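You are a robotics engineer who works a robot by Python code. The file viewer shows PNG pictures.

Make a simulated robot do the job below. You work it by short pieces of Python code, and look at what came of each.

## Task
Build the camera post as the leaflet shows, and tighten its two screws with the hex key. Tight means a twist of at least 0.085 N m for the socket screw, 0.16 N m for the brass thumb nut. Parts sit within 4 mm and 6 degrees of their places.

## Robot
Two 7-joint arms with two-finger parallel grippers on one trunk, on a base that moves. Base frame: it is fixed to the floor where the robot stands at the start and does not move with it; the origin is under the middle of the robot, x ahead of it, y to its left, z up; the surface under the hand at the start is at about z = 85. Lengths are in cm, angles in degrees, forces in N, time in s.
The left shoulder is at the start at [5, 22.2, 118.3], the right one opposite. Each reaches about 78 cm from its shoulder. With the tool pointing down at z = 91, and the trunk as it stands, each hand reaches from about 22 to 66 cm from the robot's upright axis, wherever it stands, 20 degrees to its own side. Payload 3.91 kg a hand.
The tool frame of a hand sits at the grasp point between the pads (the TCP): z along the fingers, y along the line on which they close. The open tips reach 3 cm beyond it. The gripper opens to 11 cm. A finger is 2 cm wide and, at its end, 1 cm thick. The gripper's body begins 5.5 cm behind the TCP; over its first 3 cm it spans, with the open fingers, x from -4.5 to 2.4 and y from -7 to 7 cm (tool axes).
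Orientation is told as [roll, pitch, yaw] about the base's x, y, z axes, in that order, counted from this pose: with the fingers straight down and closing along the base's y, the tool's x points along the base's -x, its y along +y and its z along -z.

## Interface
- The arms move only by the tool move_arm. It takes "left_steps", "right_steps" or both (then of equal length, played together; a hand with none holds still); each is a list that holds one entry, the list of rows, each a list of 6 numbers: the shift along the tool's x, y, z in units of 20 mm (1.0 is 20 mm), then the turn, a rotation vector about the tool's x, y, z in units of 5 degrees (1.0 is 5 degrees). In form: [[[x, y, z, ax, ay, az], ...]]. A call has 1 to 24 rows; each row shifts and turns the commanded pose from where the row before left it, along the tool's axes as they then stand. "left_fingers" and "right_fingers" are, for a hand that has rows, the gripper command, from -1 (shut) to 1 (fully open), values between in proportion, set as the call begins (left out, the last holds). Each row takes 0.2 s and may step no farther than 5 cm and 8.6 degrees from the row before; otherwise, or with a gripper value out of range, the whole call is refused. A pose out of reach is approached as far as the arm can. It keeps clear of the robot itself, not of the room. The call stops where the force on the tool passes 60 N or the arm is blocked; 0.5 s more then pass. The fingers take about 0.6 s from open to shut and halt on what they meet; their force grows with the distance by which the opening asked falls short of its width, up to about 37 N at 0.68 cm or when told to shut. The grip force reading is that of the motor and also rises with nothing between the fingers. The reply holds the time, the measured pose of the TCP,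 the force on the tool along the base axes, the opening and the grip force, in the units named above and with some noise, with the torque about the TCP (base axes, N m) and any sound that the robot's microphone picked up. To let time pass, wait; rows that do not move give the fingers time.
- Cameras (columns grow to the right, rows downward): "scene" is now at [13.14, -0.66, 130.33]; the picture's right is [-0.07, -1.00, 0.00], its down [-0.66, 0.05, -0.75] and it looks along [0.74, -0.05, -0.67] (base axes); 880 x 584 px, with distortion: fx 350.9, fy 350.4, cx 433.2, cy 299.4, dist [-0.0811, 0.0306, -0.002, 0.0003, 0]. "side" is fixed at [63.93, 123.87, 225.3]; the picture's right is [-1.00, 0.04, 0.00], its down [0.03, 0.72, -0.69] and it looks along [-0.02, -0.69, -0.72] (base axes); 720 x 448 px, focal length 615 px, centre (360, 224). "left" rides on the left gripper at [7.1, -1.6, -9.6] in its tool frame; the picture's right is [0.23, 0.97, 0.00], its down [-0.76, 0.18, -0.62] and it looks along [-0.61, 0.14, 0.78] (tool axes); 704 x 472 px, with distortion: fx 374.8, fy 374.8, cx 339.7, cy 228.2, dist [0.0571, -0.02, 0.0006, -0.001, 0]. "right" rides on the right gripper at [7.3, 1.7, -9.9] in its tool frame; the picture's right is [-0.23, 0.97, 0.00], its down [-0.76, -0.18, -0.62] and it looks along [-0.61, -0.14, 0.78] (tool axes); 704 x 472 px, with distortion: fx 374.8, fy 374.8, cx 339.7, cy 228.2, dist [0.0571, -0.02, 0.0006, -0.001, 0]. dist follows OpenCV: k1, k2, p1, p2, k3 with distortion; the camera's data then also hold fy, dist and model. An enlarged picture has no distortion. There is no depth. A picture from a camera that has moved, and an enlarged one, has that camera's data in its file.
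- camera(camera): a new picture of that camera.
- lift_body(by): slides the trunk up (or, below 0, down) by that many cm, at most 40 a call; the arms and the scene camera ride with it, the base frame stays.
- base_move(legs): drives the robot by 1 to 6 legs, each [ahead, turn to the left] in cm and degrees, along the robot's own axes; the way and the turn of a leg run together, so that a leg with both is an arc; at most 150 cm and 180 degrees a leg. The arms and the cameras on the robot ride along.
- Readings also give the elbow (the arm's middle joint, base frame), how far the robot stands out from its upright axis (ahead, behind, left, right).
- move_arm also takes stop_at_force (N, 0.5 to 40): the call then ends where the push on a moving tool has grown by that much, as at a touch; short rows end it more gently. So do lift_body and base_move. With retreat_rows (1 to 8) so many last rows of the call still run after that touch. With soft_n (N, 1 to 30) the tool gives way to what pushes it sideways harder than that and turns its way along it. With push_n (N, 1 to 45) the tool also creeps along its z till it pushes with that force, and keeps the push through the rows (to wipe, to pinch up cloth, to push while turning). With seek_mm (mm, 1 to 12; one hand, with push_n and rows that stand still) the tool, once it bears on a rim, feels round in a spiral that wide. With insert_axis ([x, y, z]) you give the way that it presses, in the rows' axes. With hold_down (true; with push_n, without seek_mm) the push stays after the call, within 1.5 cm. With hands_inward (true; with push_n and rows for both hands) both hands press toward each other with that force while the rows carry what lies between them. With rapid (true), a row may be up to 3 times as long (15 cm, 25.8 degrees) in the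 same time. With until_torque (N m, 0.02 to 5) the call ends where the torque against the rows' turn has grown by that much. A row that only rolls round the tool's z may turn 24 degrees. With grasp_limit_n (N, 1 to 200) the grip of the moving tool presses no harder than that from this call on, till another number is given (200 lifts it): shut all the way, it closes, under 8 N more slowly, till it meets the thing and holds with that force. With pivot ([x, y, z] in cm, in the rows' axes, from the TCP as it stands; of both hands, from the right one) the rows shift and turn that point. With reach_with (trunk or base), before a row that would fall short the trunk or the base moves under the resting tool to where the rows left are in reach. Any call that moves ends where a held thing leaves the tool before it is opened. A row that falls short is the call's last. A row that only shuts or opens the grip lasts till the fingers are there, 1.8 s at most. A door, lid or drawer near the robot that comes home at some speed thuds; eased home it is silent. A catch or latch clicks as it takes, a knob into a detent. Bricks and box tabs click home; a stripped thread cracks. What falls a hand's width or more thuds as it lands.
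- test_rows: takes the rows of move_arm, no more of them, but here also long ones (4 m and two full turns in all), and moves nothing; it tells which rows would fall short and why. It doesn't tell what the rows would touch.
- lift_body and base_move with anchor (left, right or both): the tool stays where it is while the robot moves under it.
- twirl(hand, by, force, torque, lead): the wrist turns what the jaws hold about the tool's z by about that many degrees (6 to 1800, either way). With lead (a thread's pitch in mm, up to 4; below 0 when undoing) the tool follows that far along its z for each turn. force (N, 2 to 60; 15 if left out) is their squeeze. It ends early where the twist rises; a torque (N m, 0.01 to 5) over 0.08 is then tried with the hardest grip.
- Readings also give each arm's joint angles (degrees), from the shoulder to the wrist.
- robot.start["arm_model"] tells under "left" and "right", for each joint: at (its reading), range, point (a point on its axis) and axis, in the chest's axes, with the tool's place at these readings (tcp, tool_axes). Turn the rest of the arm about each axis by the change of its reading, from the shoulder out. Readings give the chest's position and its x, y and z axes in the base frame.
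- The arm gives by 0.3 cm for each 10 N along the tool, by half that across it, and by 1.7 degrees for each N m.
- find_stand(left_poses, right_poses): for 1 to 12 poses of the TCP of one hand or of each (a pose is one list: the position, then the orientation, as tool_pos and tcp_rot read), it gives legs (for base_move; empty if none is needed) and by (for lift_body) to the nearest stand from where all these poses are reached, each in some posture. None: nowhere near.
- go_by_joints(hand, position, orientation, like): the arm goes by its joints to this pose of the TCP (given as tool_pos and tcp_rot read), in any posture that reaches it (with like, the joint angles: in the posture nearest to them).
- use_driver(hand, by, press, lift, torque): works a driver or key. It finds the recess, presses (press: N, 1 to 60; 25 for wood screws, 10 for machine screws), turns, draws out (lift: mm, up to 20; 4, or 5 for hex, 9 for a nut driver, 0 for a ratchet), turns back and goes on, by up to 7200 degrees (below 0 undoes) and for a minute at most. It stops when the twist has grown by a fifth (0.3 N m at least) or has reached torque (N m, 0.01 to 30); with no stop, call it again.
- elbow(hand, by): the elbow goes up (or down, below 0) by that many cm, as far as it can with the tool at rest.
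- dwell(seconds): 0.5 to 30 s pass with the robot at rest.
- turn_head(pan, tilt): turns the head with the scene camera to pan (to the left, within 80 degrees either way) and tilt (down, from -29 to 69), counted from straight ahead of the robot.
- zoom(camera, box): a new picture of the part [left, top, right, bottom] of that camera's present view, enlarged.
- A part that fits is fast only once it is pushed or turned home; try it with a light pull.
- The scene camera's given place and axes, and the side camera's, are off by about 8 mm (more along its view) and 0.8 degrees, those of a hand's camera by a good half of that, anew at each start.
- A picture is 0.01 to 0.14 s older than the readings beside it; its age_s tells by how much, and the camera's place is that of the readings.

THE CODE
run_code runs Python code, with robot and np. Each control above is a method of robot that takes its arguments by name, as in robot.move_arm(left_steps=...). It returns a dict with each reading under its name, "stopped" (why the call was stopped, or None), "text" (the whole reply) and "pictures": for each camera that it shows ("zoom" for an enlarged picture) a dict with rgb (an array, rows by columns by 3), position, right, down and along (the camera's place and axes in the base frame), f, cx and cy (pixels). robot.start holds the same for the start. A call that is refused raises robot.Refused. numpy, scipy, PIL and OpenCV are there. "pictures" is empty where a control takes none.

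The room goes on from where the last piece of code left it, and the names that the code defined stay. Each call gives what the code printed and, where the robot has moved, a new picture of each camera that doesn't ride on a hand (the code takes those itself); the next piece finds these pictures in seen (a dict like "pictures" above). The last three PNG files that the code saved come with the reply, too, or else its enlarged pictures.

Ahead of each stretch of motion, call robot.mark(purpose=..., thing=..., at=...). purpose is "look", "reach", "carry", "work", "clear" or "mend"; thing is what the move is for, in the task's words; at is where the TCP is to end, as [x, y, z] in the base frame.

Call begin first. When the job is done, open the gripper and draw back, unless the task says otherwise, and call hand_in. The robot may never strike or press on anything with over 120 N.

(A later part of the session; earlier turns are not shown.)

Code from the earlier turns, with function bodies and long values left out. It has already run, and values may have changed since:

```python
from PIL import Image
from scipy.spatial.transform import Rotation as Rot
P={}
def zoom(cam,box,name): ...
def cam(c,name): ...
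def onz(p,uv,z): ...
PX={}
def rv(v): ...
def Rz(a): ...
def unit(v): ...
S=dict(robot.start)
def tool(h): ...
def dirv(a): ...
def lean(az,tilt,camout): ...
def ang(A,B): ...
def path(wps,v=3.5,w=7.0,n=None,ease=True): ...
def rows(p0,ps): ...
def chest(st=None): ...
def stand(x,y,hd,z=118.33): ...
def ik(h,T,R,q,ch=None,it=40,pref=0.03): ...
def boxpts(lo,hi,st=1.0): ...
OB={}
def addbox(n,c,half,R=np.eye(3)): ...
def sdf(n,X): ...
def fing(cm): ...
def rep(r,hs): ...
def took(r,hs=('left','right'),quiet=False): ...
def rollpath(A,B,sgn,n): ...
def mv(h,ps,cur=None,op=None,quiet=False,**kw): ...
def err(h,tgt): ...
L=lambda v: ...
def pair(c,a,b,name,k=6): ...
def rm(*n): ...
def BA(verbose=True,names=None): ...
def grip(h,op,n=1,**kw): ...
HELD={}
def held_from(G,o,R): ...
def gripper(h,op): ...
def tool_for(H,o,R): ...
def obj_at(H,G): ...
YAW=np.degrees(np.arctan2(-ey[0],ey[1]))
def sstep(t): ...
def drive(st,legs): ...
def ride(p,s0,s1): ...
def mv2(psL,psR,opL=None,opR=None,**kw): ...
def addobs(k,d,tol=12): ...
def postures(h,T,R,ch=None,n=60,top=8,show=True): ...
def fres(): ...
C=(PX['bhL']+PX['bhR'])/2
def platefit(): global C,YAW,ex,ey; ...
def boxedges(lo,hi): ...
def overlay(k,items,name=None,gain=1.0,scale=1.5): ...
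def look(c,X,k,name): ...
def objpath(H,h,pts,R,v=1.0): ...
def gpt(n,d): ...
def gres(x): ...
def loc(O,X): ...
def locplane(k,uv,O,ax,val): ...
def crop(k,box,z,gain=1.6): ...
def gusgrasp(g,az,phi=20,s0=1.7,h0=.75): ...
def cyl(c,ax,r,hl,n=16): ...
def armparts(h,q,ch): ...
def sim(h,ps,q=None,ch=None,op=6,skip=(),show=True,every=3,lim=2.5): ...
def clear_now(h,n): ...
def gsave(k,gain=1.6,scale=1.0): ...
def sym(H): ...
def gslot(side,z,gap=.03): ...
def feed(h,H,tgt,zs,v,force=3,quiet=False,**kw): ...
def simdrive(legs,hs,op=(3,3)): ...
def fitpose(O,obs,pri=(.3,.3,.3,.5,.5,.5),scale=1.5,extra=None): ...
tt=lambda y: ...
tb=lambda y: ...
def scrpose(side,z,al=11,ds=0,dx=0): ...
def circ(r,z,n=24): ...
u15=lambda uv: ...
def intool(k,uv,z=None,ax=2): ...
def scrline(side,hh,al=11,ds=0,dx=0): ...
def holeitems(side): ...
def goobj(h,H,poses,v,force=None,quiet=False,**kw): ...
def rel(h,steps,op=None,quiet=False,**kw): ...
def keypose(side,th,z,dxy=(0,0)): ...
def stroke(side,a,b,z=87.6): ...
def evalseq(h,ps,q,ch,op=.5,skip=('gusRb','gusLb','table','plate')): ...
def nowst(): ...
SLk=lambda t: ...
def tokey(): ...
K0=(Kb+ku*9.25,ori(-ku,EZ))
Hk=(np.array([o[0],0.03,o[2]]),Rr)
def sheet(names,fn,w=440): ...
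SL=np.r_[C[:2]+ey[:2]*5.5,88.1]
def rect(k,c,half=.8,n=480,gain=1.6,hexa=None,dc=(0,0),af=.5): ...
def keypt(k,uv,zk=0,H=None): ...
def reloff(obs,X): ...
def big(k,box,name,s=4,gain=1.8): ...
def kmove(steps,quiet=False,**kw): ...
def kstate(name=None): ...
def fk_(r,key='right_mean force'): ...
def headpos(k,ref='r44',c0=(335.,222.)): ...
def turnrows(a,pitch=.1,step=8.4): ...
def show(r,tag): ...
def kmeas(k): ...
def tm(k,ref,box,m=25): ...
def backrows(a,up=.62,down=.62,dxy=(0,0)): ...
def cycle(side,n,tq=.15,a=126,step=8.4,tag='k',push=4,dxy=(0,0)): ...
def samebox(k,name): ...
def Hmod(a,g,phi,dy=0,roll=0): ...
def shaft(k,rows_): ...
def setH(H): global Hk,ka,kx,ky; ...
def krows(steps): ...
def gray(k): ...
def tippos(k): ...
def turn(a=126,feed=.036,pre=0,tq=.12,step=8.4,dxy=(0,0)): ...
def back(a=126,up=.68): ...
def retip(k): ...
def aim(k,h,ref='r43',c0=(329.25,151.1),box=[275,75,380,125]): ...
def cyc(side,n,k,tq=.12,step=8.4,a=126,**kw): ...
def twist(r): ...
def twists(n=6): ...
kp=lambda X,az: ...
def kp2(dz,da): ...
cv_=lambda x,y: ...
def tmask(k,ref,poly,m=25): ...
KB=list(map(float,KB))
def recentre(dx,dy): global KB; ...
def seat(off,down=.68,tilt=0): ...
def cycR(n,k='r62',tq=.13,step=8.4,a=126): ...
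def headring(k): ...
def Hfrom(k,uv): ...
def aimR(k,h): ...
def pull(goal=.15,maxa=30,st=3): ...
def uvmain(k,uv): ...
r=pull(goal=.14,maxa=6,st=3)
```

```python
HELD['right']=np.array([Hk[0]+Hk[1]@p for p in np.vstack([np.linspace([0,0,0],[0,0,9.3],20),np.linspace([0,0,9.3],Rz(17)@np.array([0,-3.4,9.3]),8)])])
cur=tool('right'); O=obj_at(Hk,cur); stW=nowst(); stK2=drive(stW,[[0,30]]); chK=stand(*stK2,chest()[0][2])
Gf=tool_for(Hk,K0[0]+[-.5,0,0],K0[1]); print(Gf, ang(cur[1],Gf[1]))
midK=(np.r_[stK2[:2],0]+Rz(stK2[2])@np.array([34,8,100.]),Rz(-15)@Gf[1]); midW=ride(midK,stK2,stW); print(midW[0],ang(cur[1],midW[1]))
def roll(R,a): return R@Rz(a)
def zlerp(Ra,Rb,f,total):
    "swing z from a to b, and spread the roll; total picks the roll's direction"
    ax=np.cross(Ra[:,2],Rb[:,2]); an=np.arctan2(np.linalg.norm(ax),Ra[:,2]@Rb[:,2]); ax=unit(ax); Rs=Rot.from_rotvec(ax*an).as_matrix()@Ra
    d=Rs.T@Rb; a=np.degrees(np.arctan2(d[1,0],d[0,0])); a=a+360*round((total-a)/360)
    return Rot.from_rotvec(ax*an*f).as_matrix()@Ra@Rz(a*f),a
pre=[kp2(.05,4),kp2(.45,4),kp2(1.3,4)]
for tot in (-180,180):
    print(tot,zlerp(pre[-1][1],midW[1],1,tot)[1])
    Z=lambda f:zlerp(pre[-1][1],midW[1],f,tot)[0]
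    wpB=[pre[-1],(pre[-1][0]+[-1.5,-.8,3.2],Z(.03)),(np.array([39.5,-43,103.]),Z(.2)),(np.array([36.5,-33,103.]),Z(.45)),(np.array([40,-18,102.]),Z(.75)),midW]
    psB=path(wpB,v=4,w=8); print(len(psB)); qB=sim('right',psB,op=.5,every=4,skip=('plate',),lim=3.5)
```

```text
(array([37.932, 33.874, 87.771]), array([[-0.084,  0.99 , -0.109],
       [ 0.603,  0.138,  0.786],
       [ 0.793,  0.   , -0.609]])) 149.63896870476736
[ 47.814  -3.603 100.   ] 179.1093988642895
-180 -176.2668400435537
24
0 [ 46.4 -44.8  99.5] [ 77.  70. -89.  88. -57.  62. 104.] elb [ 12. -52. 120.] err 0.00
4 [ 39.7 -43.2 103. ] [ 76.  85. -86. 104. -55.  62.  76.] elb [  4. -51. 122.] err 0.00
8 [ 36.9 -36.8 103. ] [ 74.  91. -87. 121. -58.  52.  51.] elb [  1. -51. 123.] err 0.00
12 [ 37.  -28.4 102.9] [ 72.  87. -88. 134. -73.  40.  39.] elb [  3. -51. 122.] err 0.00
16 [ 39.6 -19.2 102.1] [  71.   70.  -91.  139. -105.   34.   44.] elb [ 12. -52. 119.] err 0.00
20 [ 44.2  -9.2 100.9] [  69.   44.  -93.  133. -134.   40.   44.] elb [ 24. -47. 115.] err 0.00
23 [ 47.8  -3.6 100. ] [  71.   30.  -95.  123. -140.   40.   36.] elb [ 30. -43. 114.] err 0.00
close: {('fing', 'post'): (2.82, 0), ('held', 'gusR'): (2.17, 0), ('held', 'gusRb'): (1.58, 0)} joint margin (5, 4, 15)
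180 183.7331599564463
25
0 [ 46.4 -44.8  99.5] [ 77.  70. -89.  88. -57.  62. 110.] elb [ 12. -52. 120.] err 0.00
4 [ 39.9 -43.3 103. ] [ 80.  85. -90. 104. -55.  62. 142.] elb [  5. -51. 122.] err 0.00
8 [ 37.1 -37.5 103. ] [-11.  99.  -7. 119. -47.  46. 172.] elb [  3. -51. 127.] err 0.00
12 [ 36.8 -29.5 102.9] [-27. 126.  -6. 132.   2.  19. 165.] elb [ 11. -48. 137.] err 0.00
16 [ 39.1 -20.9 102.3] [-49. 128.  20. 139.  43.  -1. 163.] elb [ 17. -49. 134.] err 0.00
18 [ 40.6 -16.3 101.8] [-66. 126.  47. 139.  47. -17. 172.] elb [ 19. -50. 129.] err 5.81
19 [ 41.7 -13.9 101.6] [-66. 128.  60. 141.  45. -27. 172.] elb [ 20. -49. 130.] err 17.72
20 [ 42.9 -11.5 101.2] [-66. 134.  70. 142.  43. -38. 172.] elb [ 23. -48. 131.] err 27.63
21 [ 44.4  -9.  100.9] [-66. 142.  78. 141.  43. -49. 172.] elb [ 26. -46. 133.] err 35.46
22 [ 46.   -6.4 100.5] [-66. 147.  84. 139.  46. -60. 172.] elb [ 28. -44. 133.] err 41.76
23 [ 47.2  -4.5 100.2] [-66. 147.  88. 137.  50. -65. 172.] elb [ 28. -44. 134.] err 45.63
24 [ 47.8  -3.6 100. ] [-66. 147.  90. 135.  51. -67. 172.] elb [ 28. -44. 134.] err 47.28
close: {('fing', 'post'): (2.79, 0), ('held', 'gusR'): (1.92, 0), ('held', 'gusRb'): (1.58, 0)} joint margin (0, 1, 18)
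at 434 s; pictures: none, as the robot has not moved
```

```python
midK=(np.r_[stK2[:2],0]+Rz(stK2[2])@np.array([37,6,99.]),Rz(-20)@Gf[1]); midW=ride(midK,stK2,stW); print(midW[0],midK[0])
Z=lambda f:zlerp(pre[-1][1],midW[1],f,-180)[0]
wpB=[pre[-1],(pre[-1][0]+[-1.5,-.6,3.0],Z(.04)),(np.array([39.8,-43,102.]),Z(.22)),(np.array([38.,-34,101.]),Z(.45)),(np.array([42.5,-19,100.]),Z(.75)),midW]
psB=path(wpB,v=4,w=8.2); print(len(psB)); qB=sim('right',psB,op=.5,every=4,skip=('plate',),lim=4)
print(robot.test_rows(right_steps=[rows(cur,pre+psB)[:24]])['text'])
simdrive([[0,30]],{'right':(midW,qB),'left':(tool('left'),S['left_joint angles'])},op=(.5,2))
hov=(Gf[0]+[0,0,2.5],Gf[1])
psC=path([midK,(np.array([41,27,94.]),Rz(-5)@Gf[1]),hov],v=3.5,w=7); qC=sim('right',psC+[Gf],qB,chK,op=.5,every=2)
```

```text
[49.954 -6.505 99.   ] [48.492 12.843 99.   ]
23
0 [ 46.4 -44.6  99.5] [ 77.  70. -89.  88. -57.  62. 103.] elb [ 12. -52. 120.] err 0.00
4 [ 40.  -43.2 102. ] [ 74.  85. -86. 104. -56.  59.  72.] elb [  5. -51. 122.] err 0.00
8 [ 38.1 -36.6 101.3] [ 71.  89. -88. 120. -61.  47.  48.] elb [  3. -51. 122.] err 0.00
12 [ 39.1 -27.8 100.6] [ 69.  82. -90. 132. -82.  35.  41.] elb [  6. -52. 121.] err 0.00
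16 [ 42.8 -18.3  99.9] [  68.   62.  -92.  134. -117.   33.   49.] elb [ 15. -51. 117.] err 0.00
20 [48.1 -9.1 99.2] [  69.   39.  -94.  125. -139.   39.   42.] elb [ 26. -46. 114.] err 0.00
22 [50.  -6.5 99. ] [  70.   33.  -95.  121. -142.   38.   37.] elb [ 28. -44. 114.] err 0.00
close: {('fing', 'post'): (2.7, 0), ('held', 'gusR'): (2.09, 0), ('held', 'gusRb'): (1.59, 0), ('held', 'post'): (2.32, 8), ('held', 'upr'): (3.5, 7), ('held', 'gusL'): (3.53, 9), ('cam', 'post'): (2.88, 14)} joint margin (10, 4, 14)
every row is in reach
end [13.12   0.44  10.112] {('right', 'fore', 'post'): (1.5, [13.0, 0.0, 3.0]), ('right', 'upper', 'post'): (1.3, [13.0, 0.0, 3.0]), ('right', 'elbow', 'post'): (0.4, [13.0, 0.0, 3.0])}
0 [47.7 14.3 98.6] [  69.   30.  -96.  119. -142.   39.   37.] elb [ 49. -29. 113.] err 0.00
2 [44.6 19.9 96.9] [  68.   18.  -97.  112. -142.   38.   35.] elb [ 49. -23. 112.] err 0.00
4 [41.8 25.4 94.7] [  67.    7. -100.  101. -139.   33.   31.] elb [ 49. -17. 111.] err 0.00
6 [39.2 30.9 92. ] [  66.   -5. -104.   87. -135.   27.   26.] elb [ 47. -11. 110.] err 0.00
8 [37.9 33.9 90.3] [  65.  -12. -107.   77. -129.   23.   20.] elb [ 46.  -8. 110.] err 0.00
9 [37.9 33.9 87.8] [  62.  -13. -109.   73. -129.   20.   18.] elb [ 45.  -8. 109.] err 0.00
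close: {('elbow', 'post'): (2.47, 0), ('fing', 'bar1'): (0.35, 9), ('fing', 'xbar'): (0.03, 9), ('fing', 'table'): (0.15, 9), ('fing', 'bar2'): (1.88, 9), ('held', 'table'): (1.45, 9), ('held', 'bar1'): (0.35, 9), ('held', 'bar2'): (0.35, 9), ('held', 'xbar'): (1.35, 9)} joint margin (10, 2, 9)
at 434 s; pictures: scene, side
```

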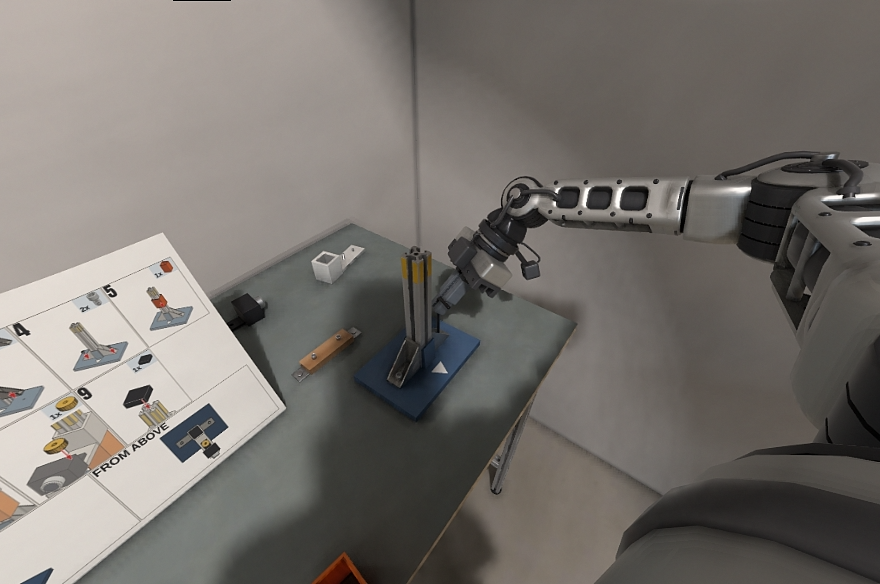

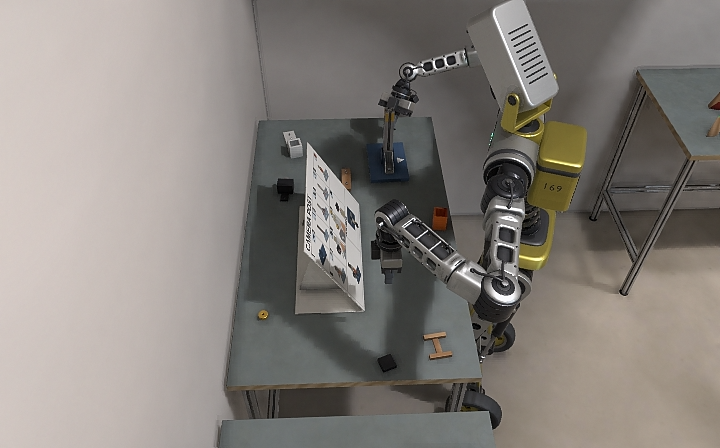

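```python
Rm=Rz(-20)@Gf[1]@Rot.from_rotvec([0,np.radians(-14),0]).as_matrix(); print(Rm[:,2])
midK=(np.r_[stK2[:2],0]+Rz(stK2[2])@np.array([37,6,105.]),Rm); midW=ride(midK,stK2,stW)
Z=lambda f:zlerp(pre[-1][1],midW[1],f,-180)[0]
wpB=[pre[-1],(pre[-1][0]+[-1.5,-.6,3.0],Z(.04)),(np.array([39.2,-43,102.5]),Z(.22)),(np.array([36.8,-34,103.]),Z(.45)),(np.array([41.5,-19,104.]),Z(.75)),midW]
psB=path(wpB,v=4,w=8.2); print(len(psB)); qB=sim('right',psB,op=.5,every=4,skip=('plate',),lim=4)
simdrive([[0,30]],{'right':(midW,qB),'left':(tool('left'),S['left_joint angles'])},op=(.5,2))
psC=path([midK,(np.array([41,27,97.]),Rz(-5)@Gf[1]),hov],v=3.5,w=7); qC=sim('right',psC+[Gf],qB,chK,op=.5,every=2,lim=5)
```

```text
[ 0.13   0.609 -0.783]
23
0 [ 46.4 -44.6  99.5] [ 77.  70. -89.  88. -57.  62. 104.] elb [ 12. -52. 120.] err 0.00
4 [ 39.4 -43.2 102.5] [ 76.  85. -86. 106. -59.  62.  76.] elb [  4. -51. 122.] err 0.00
8 [ 37.  -36.6 102.9] [ 76.  90. -86. 123. -66.  54.  57.] elb [  2. -51. 123.] err 0.00
12 [ 38.  -27.8 103.4] [ 76.  82. -86. 136. -85.  48.  52.] elb [  6. -52. 122.] err 0.00
16 [ 41.8 -18.3 104.1] [  78.   59.  -87.  138. -106.   52.   53.] elb [ 18. -51. 120.] err 0.00
20 [ 47.9  -9.1 104.8] [  83.   33.  -90.  126. -115.   56.   39.] elb [ 30. -45. 120.] err 0.00
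22 [ 50.   -6.5 105. ] [  85.   27.  -91.  120. -115.   55.   32.] elb [ 32. -42. 120.] err 0.00
close: {('fing', 'post'): (2.71, 0), ('held', 'gusR'): (2.11, 0), ('held', 'gusRb'): (1.54, 0), ('held', 'post'): (3.87, 8)} joint margin (6, 4, 14)
end [13.12   0.44  10.112] {}
0 [ 47.7  14.2 104.5] [  84.   24.  -92.  119. -117.   54.   33.] elb [ 51. -26. 120.] err 0.00
2 [ 44.8  19.6 101.9] [  78.   16.  -94.  114. -126.   48.   33.] elb [ 51. -22. 117.] err 0.00
4 [42.2 24.6 98.7] [  72.    8.  -96.  105. -133.   40.   30.] elb [ 50. -18. 113.] err 0.00
6 [39.9 29.3 95.1] [  67.   -1. -100.   94. -134.   33.   26.] elb [ 48. -13. 111.] err 0.00
8 [38.2 33.1 91.1] [  64.  -10. -104.   80. -130.   26.   20.] elb [ 46.  -9. 110.] err 0.00
10 [37.9 33.9 87.8] [  60.  -12. -107.   73. -128.   22.   15.] elb [ 45.  -8. 108.] err 0.00
close: {('fing', 'bar1'): (0.35, 10), ('fing', 'xbar'): (0.03, 10), ('fing', 'table'): (0.15, 10), ('fing', 'bar2'): (1.88, 10), ('held', 'table'): (1.45, 10), ('held', 'bar1'): (0.35, 10), ('held', 'bar2'): (0.35, 10), ('held', 'xbar'): (1.35, 10), ('body', 'table'): (4.21, 10), ('block', 'table'): (3.03, 10)} joint margin (11, 2, 9)
at 434 s; pictures: none, as the robot has not moved
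```

```python
psB=path(wpB,v=4.4,w=8.4,n=21); print(len(psB))
robot.mark(purpose='carry',thing='hex key',at=L(midW[0]))
r=mv('right',pre+psB,cur)
print(err('right',midW)); simdrive([[0,30]],{'right':(tool('right'),S['right_joint angles']),'left':(tool('left'),S['left_joint angles'])},op=(.5,2))
G=tool('right'); O=obj_at(Hk,G); 
look('scene',O[0]+O[1][:,2]*5,5,'s71'); look('side',O[0]+O[1][:,2]*5,9,'d71'); zoom('right',[200,10,480,270],'r71')
def Ekr(ro): return [(np.zeros(3),np.array([0,0,9.28])),(np.array([0,0,9.28]),Rz(ro)@np.array([0,-3.4,9.28]))]
for k in ['s71','d71','r71']: overlay(k,[(O,Ekr(17),(255,0,0))],gain=1.6)
```

```text
22
right pos [50.24, -6.45, 104.88] F [-0.2, -0.4, 0.4] M [0.0, 0.01, -0.01] open 0.47 grip 37.1 q [85.2, 26.4, -91.1, 119.5, -114.0, 55.3, 31.5] elb [32.39, -42.15, 120.44]
t 439.7 stopped None chest [13.08, 0.36, 122.72] {"right joints allow a turn about the tool's z of": [180.0, -290.0], 'stops so far': 1}
(array([ 0.22, -0.05, -0.03]), array([-0.1 ,  0.53,  0.3 ]))
end [13.08  0.36 10.11] {}
at 440 s; pictures: scene, side, s71_o.png, d71_o.png, r71_o.png
```

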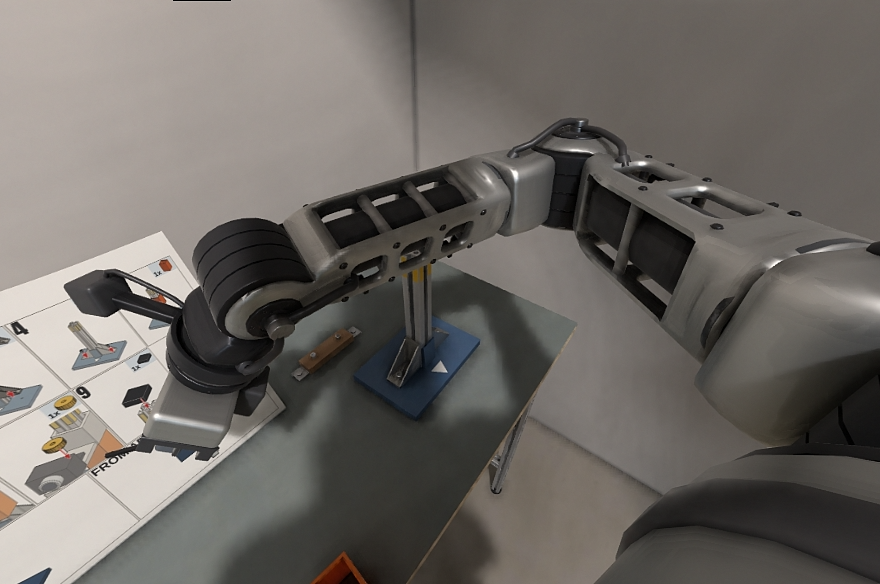

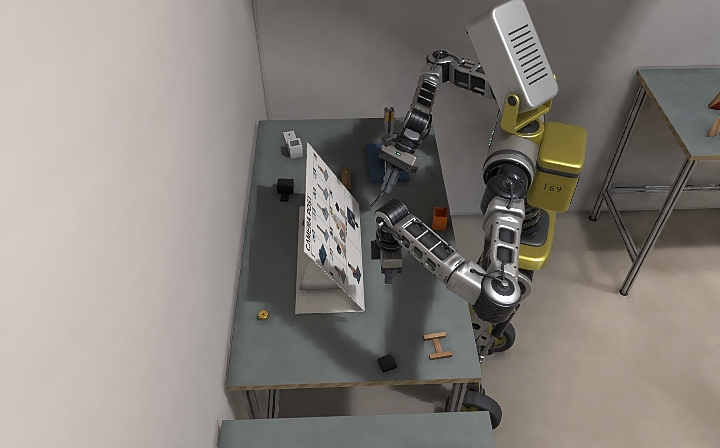

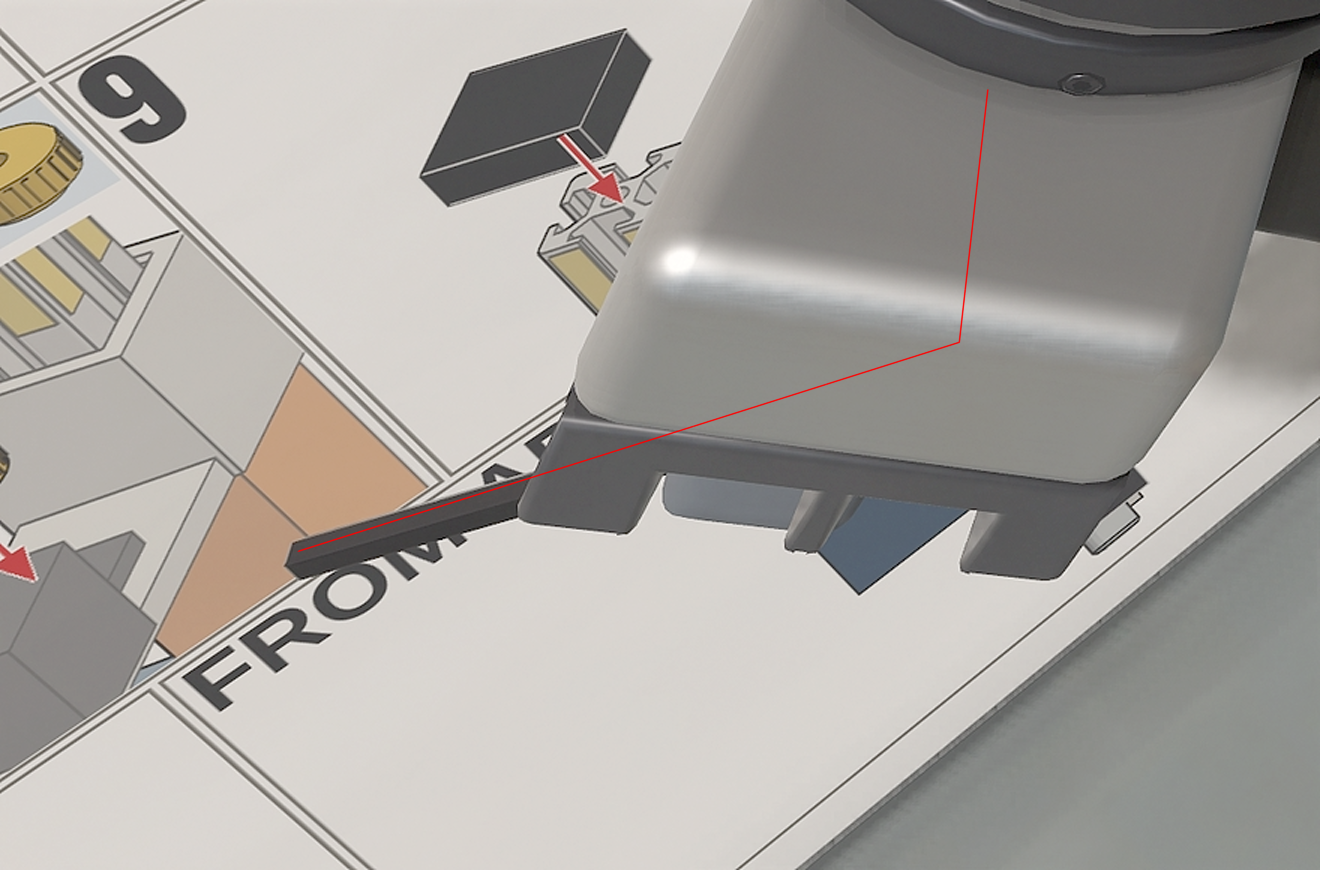

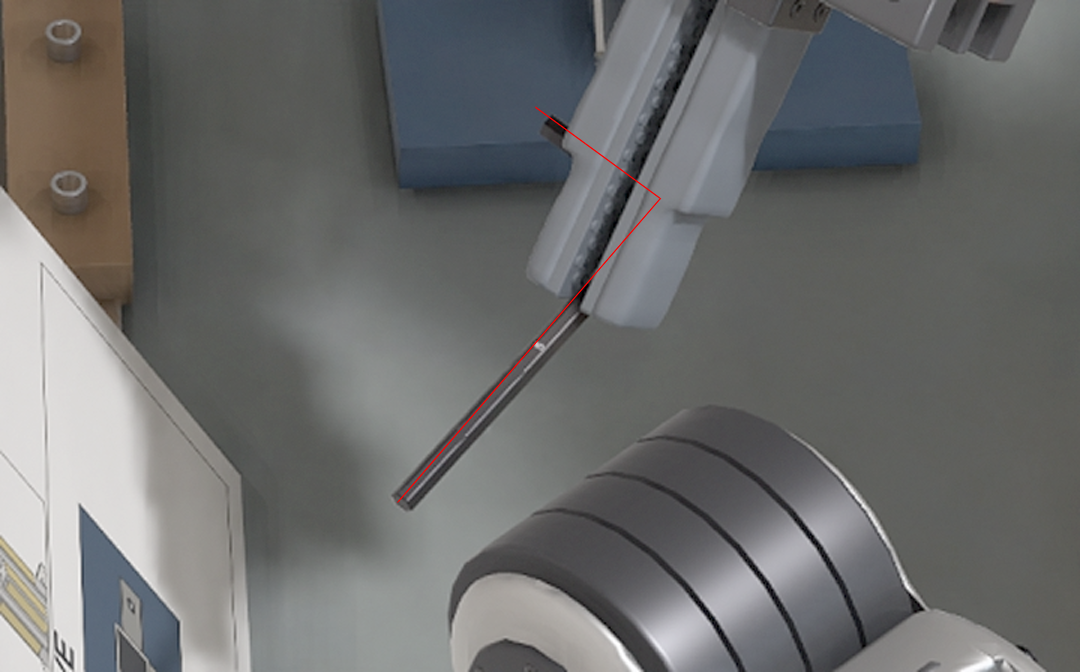

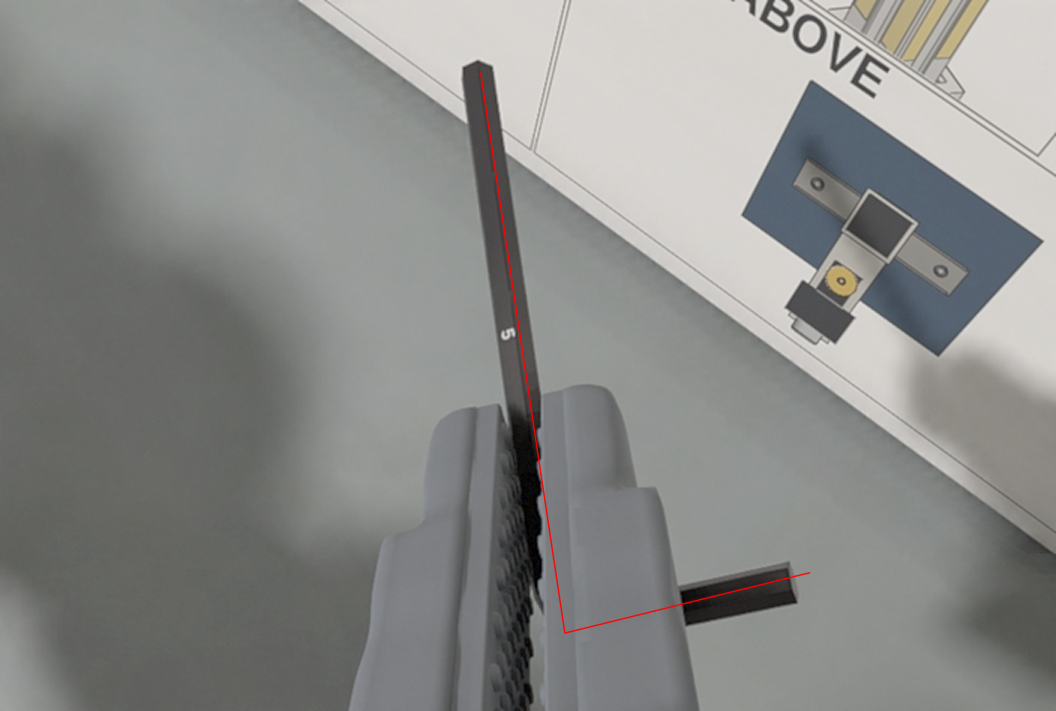

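```python
Kt=(K0[0]+[-.5,-.07,.2],Rot.from_rotvec(K0[1][:,1]*np.radians(-1.5)).as_matrix()@K0[1]); print('bend z',(Kt[0]+Kt[1][:,2]*9.28)[2],Kt[0][2])
if (Kt[0]+Kt[1][:,2]*9.28)[2]>Kt[0][2]: Kt=(Kt[0],Rot.from_rotvec(K0[1][:,1]*np.radians(1.5)).as_matrix()@K0[1])
print('bend z',(Kt[0]+Kt[1][:,2]*9.28)[2],Kt[0][2])
Gf=tool_for(Hk,*Kt); hov=(Gf[0]+[0,0,1.2],Gf[1])
robot.mark(purpose='carry',thing='hex key',at=L(Gf[0]))
r=took(robot.base_move(legs=[[0,30]]),['right'])
cur=tool('right')
psC=path([cur,(np.array([40.5,28,96.5]),Rz(-4)@Gf[1]),(hov[0]+[.2,-.5,1.8],Gf[1]),hov],v=3.5,w=7)
r=mv('right',psC,cur); print(err('right',hov))
G=tool('right'); O=obj_at(Hk,G); look('side',K0[0]+K0[1][:,2]*5,9,'d72'); cam('right','r72')
for k in ['d72','r72']: overlay(k,[(Kt,Ekr(0),(255,0,0))],gain=1.5)
```

```text
bend z 86.40707791970294 86.65
bend z 86.40707791970294 86.65
right pos [48.64, 13.0, 104.86] F [-0.4, 0.5, 0.0] M [-0.01, 0.01, 0.01] open 0.47 grip 37.0 q [85.1, 26.4, -91.1, 119.6, -114.1, 55.3, 31.6] elb [50.97, -26.88, 120.2]
t 441.7 stopped None chest [13.1, 0.37, 122.72] {'stops so far': 1}
right pos [38.17, 34.09, 88.94] F [0.4, 0.0, -0.1] M [-0.05, -0.01, -0.01] open 0.47 grip 37.0 q [61.0, -11.5, -105.6, 74.6, -129.7, 21.4, 16.5] elb [44.92, -8.24, 108.77]
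t 444.6 stopped None chest [13.15, 0.6, 122.8] {"right joints allow a turn about the tool's z of": [120.0, -250.0], 'stops so far': 1}
(array([ 0.19,  0.23, -0.08]), array([ 0.07,  0.08, -0.11]))
at 445 s; pictures: scene, side, d72_o.png, r72_o.png
```

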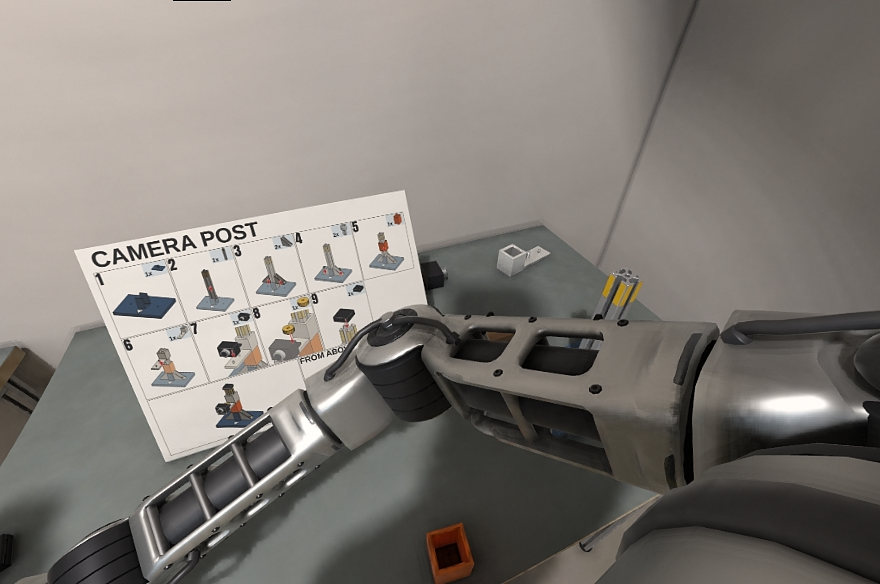

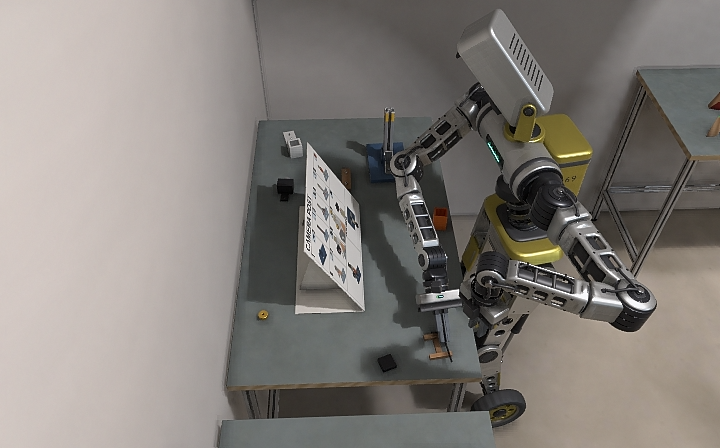

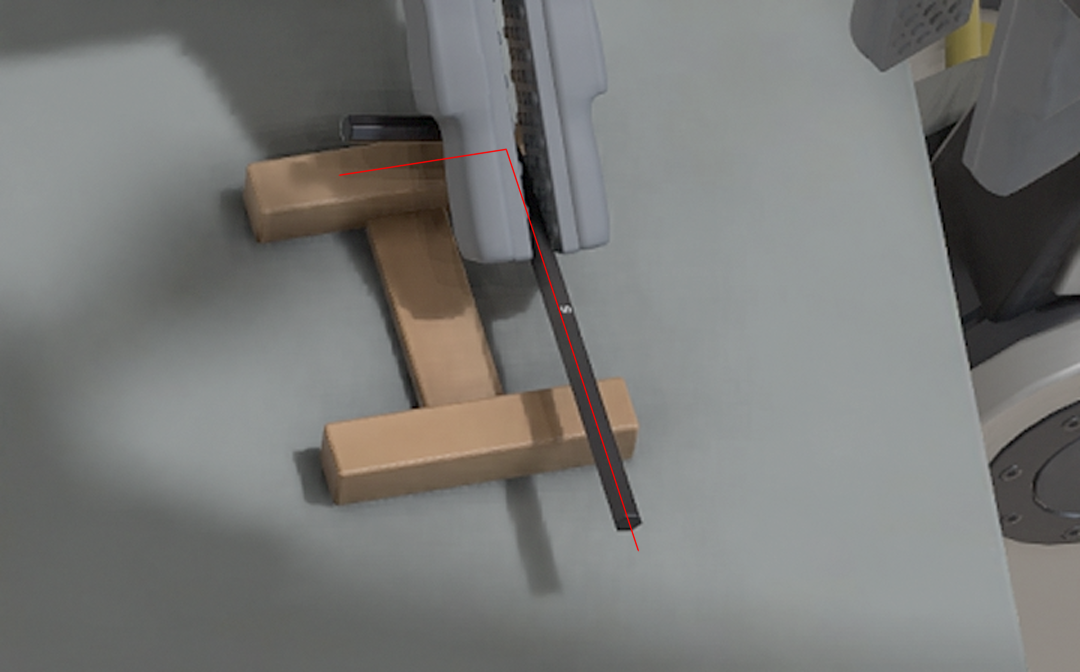

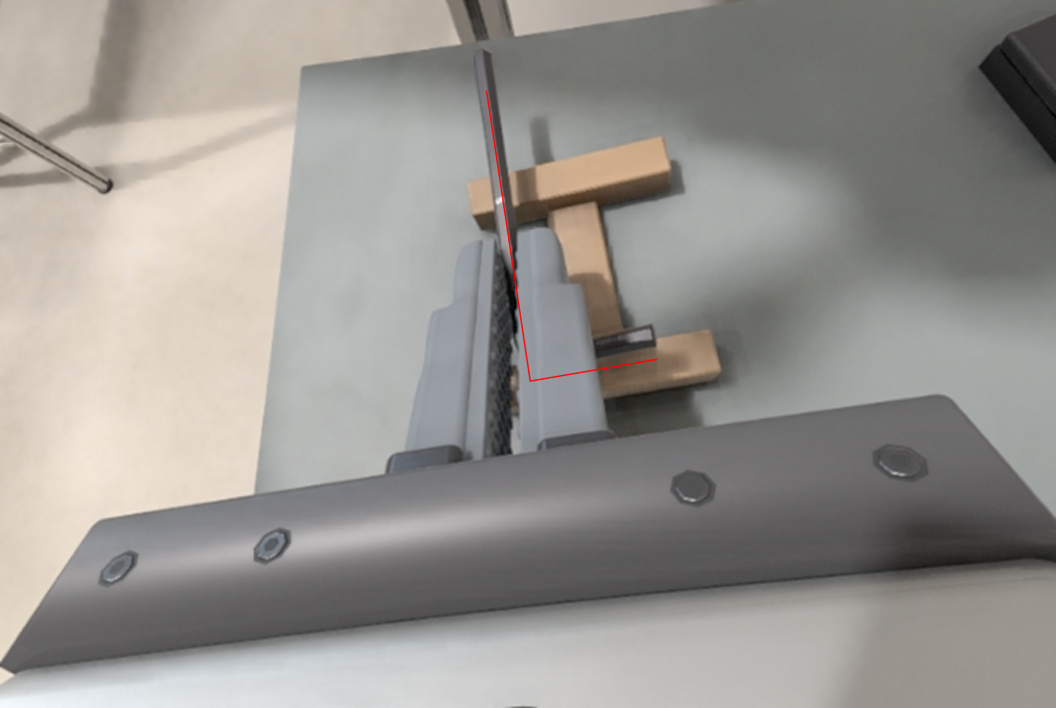

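```python
G=tool('right'); dn=G[1].T@np.array([0,0,-1.]); sy=G[1].T@np.array([0,-.12,0])
r=rel('right',[dn*.45+sy,dn*.3,dn*.15,dn*.12,dn*.1,dn*.1,dn*.1],stop_at_force=2.5)
G=tool('right'); O=obj_at(Hk,G); print(O[0],O[0]+O[1][:,2]*9.28)
look('side',K0[0]+K0[1][:,2]*5,9,'d73'); zoom('right',[220,10,500,290],'r73')
```

```text
right pos [38.25, 33.84, 88.1] F [0.3, 0.1, 0.3] M [-0.01, 0.03, -0.01] open 0.47 grip 36.8 q [60.9, -11.8, -107.1, 73.9, -130.5, 19.9, 17.9] elb [44.8, -8.31, 108.32]
t 446.3 stopped stopped in row 6 (right hand): the force on the tool changed by as much as was asked; the commanded pose now lies on the row's line, as far along as the tool got chest [13.09, 0.41, 122.83] {"right joints allow a turn about the tool's z of": [120.0, -240.0], 'stops so far': 1, 'stopped in row 6 (right hand)': "the force on the tool changed by as much as was asked; the commanded pose now lies on the row's line, as far along as the tool got"}
[37.001 42.548 86.984] [38.262 33.358 86.721]
at 446 s; pictures: scene, side, d73.png, r73.png
```

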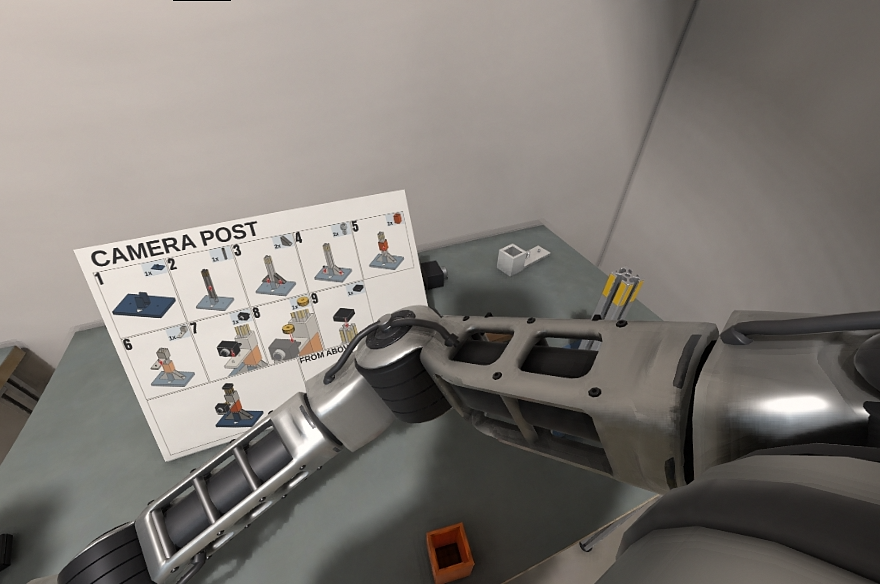

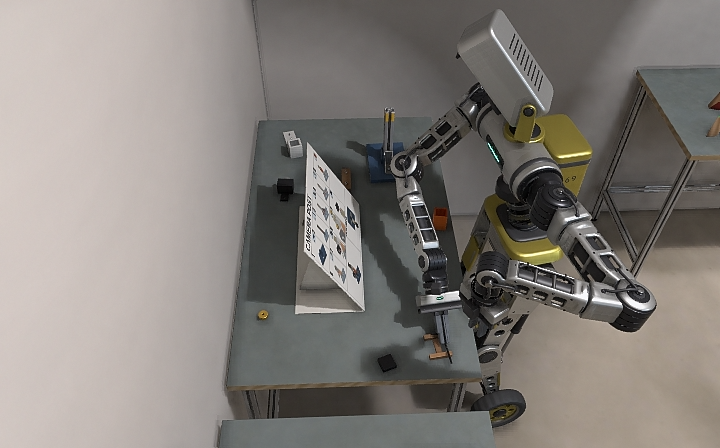

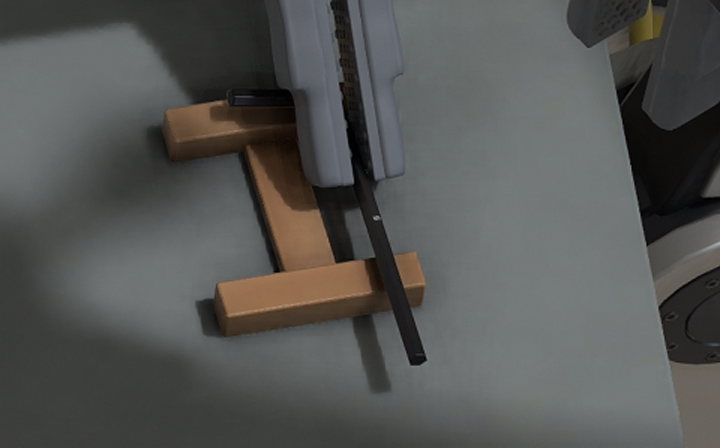

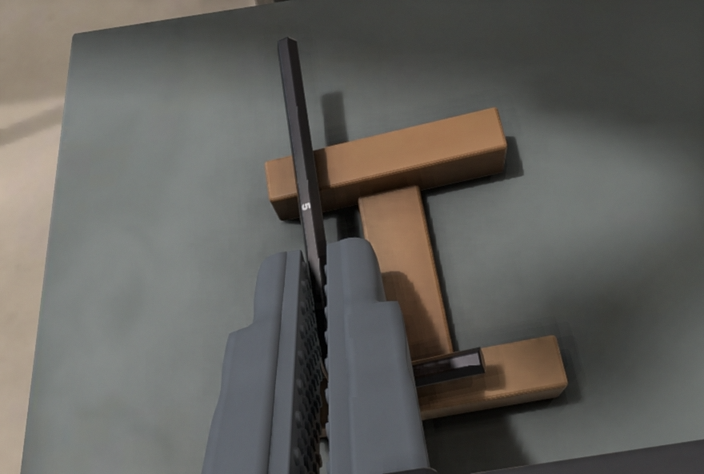

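```python
look('scene',np.array([33.7,-7.6,88.]),7,'s74'); look('side',np.array([33.7,-7.6,88.]),14,'d74')
print({k:PX[k].round(2) for k in PX if k[0]=='v'}); print(OB['sleeve'])
```

```text
{'vFL': array([31.91, -5.32, 90.98]), 'vFR': array([31.37, -9.27, 90.97]), 'vBR': array([35.34, -9.79, 90.97]), 'vBL': array([35.87, -5.85, 90.98]), 'vFRb': array([31.38, -9.27, 85.05]), 'vFLb': array([31.93, -5.28, 85.03])}
(array([33.623, -7.556, 88.   ]), array([2., 2., 3.]), array([[ 0.991,  0.134,  0.   ],
       [-0.134,  0.991, -0.   ],
       [-0.   ,  0.   ,  1.   ]]))
at 446 s; pictures: s74.png, d74.png
```

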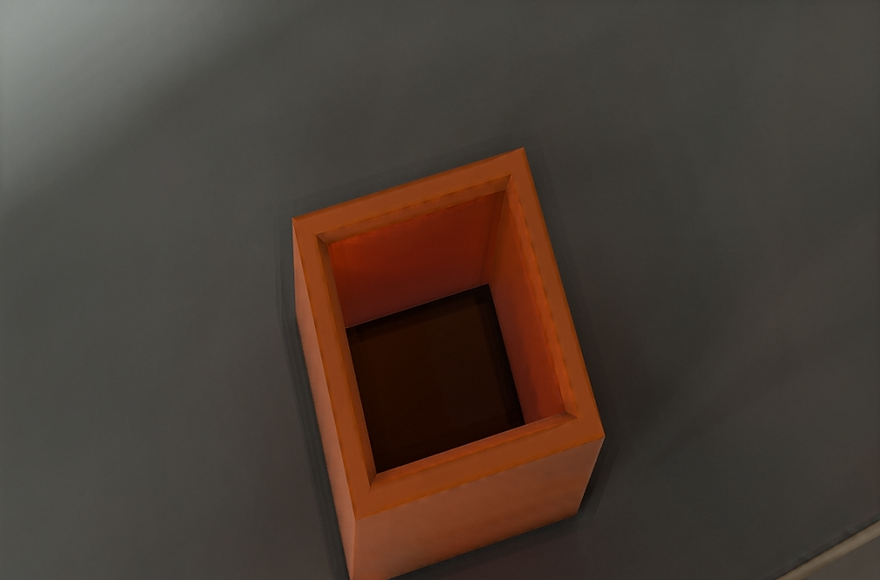

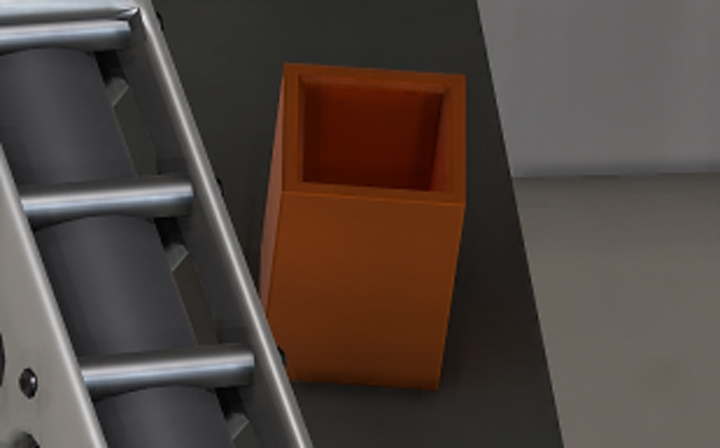

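```python
V0=(np.array([33.62,-7.56,85.]),Rz(-7.7))
V=fitpose(V0,[('s74',(2,2,6),(293,218)),('s74',(2,-2,6),(524,148)),('s74',(-2,-2,6),(604,436)),('s74',(-2,2,6),(357,516)),('s74',(-2,-2,0),(578,513)),
 ('d74',(2,-2,6),(284,63)),('d74',(-2,-2,6),(466,74)),('d74',(-2,2,6),(465,205)),('d74',(2,2,6),(282,192)),('d74',(-2,2,0),(439,389))],pri=(.3,.3,.03,.1,.1,2),scale=1)
print(V[0],np.degrees(np.arctan2(V[1][1,0],V[1][0,0])))
for uv in [(316,234),(511,175),(578,417),(370,488),(328,243),(506,190),(565,414),(376,473)]: print(loc(V,onz(P['s74'],uv,91)),end=' ')
vy=np.degrees(np.arctan2(V[1][1,0],V[1][0,0])); V=(np.r_[V[0][:2],85.],Rz(vy))
cur=tool('right'); HELD['right']=None
def slv(tilt,camout,az=-90,h=4.0,zt=1.3):
    R=lean(vy+az,tilt,camout); Gp=(V[0]+[0,0,h]-R[:,2]*zt,R); return Gp,held_from(Gp,*V)
for tilt in (48,55):
    Gp,Hv=slv(tilt,False); print('\ntilt',tilt,Gp[0])
    pg=(Gp[0]-Gp[1][:,2]*4+[0,0,3.5],Gp[1])
    ps=path([cur,(cur[0]+[0,-.8,3],cur[1]),(np.array([38,15,100.]),cur[1]),(np.array([34,-5,99.]),Gp[1]),pg,Gp],v=4,w=7)
    HELD['right']=None; q=sim('right',ps,op=6,every=5,skip=('bar1','bar2','xbar'))
    HELD['right']=boxpts([-2,-2,0],[2,2,6],1.)@Hv[1].T+Hv[0]
    vp=lambda z:tool_for(Hv,np.r_[C[:2],z],Rz(YAW))
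    ps=path([Gp,(Gp[0]+[0,0,5],Gp[1]),(np.array([40,-25,110.]),Gp[1]),vp(110),vp(107),vp(92.05)],v=4,w=7); q=sim('right',ps,q,op=4,every=4,skip=('sleeve',))
```

```text
fit [ 0.034 -0.003 -0.05  -0.051  0.005 -0.123] +- [0.012 0.015 0.023 0.098 0.089 0.192] res [-0.4 -1.4  0.1 -2.4  1.6 -1.4 -1.3  2.4 -1.1  0.9  0.7 -1.2  0.5  0.1  1.5 -1.2  0.1 -0.9 -0.1  2.1]
[33.654 -7.568 84.95 ] -7.823005229362283
[1.657 1.69  6.052] [ 1.641 -1.649  6.049] [-1.693 -1.653  6.049] [-1.714  1.698  6.052] [1.487 1.531 6.052] [ 1.459 -1.503  6.049] [-1.607 -1.47   6.049] [-1.563  1.562  6.052] 
tilt 48 [33.522 -8.525 89.87 ]
0 [38.1 33.3 90.1] [  63.  -10. -105.   79. -131.   23.   19.] elb [ 46.  -9. 109.] err 0.00
5 [38.  16.4 99.9] [  71.   24.  -99.  125. -135.   36.   27.] elb [ 50. -26. 114.] err 0.00
8 [36.3  4.8 99.7] [  65.   48. -100.  144. -146.   42.   31.] elb [ 45. -38. 114.] err 1.95
9 [35.3  0.9 99.5] [  62.   59. -101.  144. -150.   41.   30.] elb [ 41. -42. 114.] err 9.06
10 [34.4 -3.  99.2] [  58.   74. -102.  144. -151.   37.   24.] elb [ 35. -47. 117.] err 15.16
11 [33.7 -7.  98.6] [  55.   90. -105.  144. -146.   27.   10.] elb [ 28. -50. 121.] err 17.52
12 [ 33.2 -11.   96.8] [  47.   98. -104.  144. -135.   16.  -10.] elb [ 25. -50. 124.] err 12.78
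13 [ 33.2 -11.2  94.3] [  49.   92. -111.  144. -151.   15.    4.] elb [ 27. -50. 122.] err 7.23
14 [33.3 -9.8 91.4] [  21.   83.  -86.  144. -164.   18.   15.] elb [ 29. -49. 118.] err 1.63
15 [33.5 -8.5 89.9] [  10.   78.  -74.  143. -161.   21.   10.] elb [ 29. -48. 115.] err 0.00
close: {('elbow', 'post'): (-0.33, 8), ('fore', 'post'): (1.07, 8), ('upper', 'post'): (0.87, 8), ('fing', 'sleeve'): (0.96, 15), ('fing', 'table'): (2.12, 15)} joint margin (0, 4, 8)
0 [33.5 -8.5 91.8] [   9.   80.  -72.  144. -158.   22.    9.] elb [ 29. -49. 116.] err 2.58
1 [33.5 -8.5 95.1] [  12.   86.  -71.  144. -154.   23.   10.] elb [ 29. -49. 119.] err 9.85
2 [33.8 -9.3 98. ] [  14.   96.  -67.  144. -143.   18.    5.] elb [ 28. -50. 124.] err 15.28
3 [ 34.5 -11.3 100.7] [   5.  113.  -53.  144. -121.    5.   -9.] elb [ 27. -48. 133.] err 17.84
4 [ 35.5 -14.  103.2] [ -11.  139.  -42.  144. -119.  -22.   -4.] elb [ 31. -40. 144.] err 15.77
5 [ 36.7 -17.2 105.5] [  -4.  145.  -49.  144. -139.  -31.   16.] elb [ 28. -38. 146.] err 10.70
6 [ 38.1 -20.5 107.6] [   5.  145.  -54.  144. -156.  -38.   33.] elb [ 24. -39. 146.] err 4.17
8 [ 40.9 -26.7 110.8] [   9.  147.  -56.  134. -164.  -54.   42.] elb [ 23. -38. 147.] err 0.35
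9 [ 43.  -30.4 112.3] [   4.  147.  -55.  124. -164.  -64.   41.] elb [ 24. -38. 147.] err 0.11
12 [ 47.9 -38.5 114.9] [ -12.  144.  -52.   97. -161.  -85.   34.] elb [ 31. -38. 145.] err 0.00
16 [ 47.9 -38.5 100.8] [ -35.  133.  -44.   95. -153.  -72.   20.] elb [ 38. -41. 138.] err 0.00
18 [ 47.9 -38.5  96.9] [ -43.  129.  -39.   92. -151.  -69.   16.] elb [ 39. -42. 135.] err 0.00
close: {('held', 'table'): (1.9, 0), ('held', 'post'): (-1.46, 14), ('fing', 'post'): (0.46, 18), ('body', 'post'): (1.95, 16), ('held', 'upr'): (0.55, 18), ('held', 'gusR'): (0.05, 18), ('held', 'gusL'): (0.05, 18), ('cam', 'post'): (1.43, 18), ('fing', 'gusL'): (2.43, 18)} joint margin (0, 2, 8)

tilt 55 [33.509 -8.623 89.746]
0 [38.1 33.3 90.1] [  63.  -10. -105.   79. -131.   23.   19.] elb [ 46.  -9. 109.] err 0.00
5 [38.  16.3 99.9] [  71.   24.  -99.  125. -135.   35.   27.] elb [ 50. -26. 114.] err 0.00
8 [36.2  4.6 99.7] [  61.   51.  -99.  144. -150.   38.   30.] elb [ 43. -39. 113.] err 2.08
9 [35.2  0.6 99.5] [  55.   63.  -99.  144. -154.   34.   27.] elb [ 39. -44. 114.] err 8.54
10 [34.3 -3.2 99.2] [  48.   77.  -98.  144. -157.   27.   22.] elb [ 33. -48. 117.] err 13.13
11 [33.7 -7.3 98.5] [  43.   91.  -99.  144. -153.   15.   12.] elb [ 28. -50. 121.] err 13.29
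12 [ 33.1 -11.3  96.5] [  23.   97.  -87.  144. -142.    3.   -6.] elb [ 27. -50. 124.] err 7.36
13 [ 33.1 -11.6  93.9] [  50.   93. -116.  144. -157.    2.    6.] elb [ 27. -50. 122.] err 1.83
15 [33.5 -8.6 89.7] [  -2.   78.  -65.  139. -160.    9.    6.] elb [ 28. -49. 115.] err 0.00
close: {('elbow', 'post'): (-0.29, 7), ('fore', 'post'): (0.41, 7), ('upper', 'post'): (0.21, 7), ('fing', 'sleeve'): (0.96, 15), ('fing', 'table'): (2.21, 15)} joint margin (0, 4, 8)
0 [33.5 -8.6 91.6] [  -5.   81.  -60.  142. -157.   10.    5.] elb [ 27. -49. 116.] err 0.00
1 [33.5 -8.6 95. ] [  -9.   86.  -53.  144. -158.   11.    9.] elb [ 28. -50. 119.] err 5.42
2 [33.8 -9.4 97.9] [   0.   96.  -59.  144. -162.    7.   20.] elb [ 28. -50. 124.] err 10.69
3 [ 34.5 -11.3 100.7] [   5.  109.  -60.  144. -158.   -3.   22.] elb [ 27. -49. 131.] err 13.25
4 [ 35.5 -14.1 103.2] [   6.  123.  -58.  144. -155.  -17.   24.] elb [ 26. -46. 138.] err 12.02
5 [ 36.7 -17.2 105.5] [   5.  133.  -57.  144. -154.  -30.   26.] elb [ 25. -43. 142.] err 7.57
6 [ 38.1 -20.6 107.6] [   5.  140.  -58.  144. -154.  -42.   28.] elb [ 25. -41. 145.] err 1.44
8 [ 40.9 -26.7 110.8] [   6.  145.  -59.  132. -159.  -60.   35.] elb [ 24. -39. 146.] err 0.00
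12 [ 47.9 -38.6 114.7] [ -14.  141.  -52.   94. -158.  -91.   33.] elb [ 32. -39. 144.] err 0.00
16 [ 47.9 -38.6 100.7] [ -38.  128.  -42.   90. -153.  -79.   19.] elb [ 38. -42. 136.] err 0.00
18 [ 47.9 -38.6  96.8] [ -47.  125.  -36.   87. -151.  -77.   17.] elb [ 39. -43. 133.] err 0.00
close: {('held', 'table'): (1.9, 0), ('held', 'post'): (-1.46, 14), ('fing', 'post'): (0.46, 18), ('held', 'upr'): (0.55, 18), ('held', 'gusR'): (0.05, 18), ('held', 'gusL'): (0.05, 18), ('cam', 'post'): (2.27, 18), ('fing', 'gusL'): (2.44, 18)} joint margin (0, 4, 1)
at 446 s; pictures: none, as the robot has not moved
```

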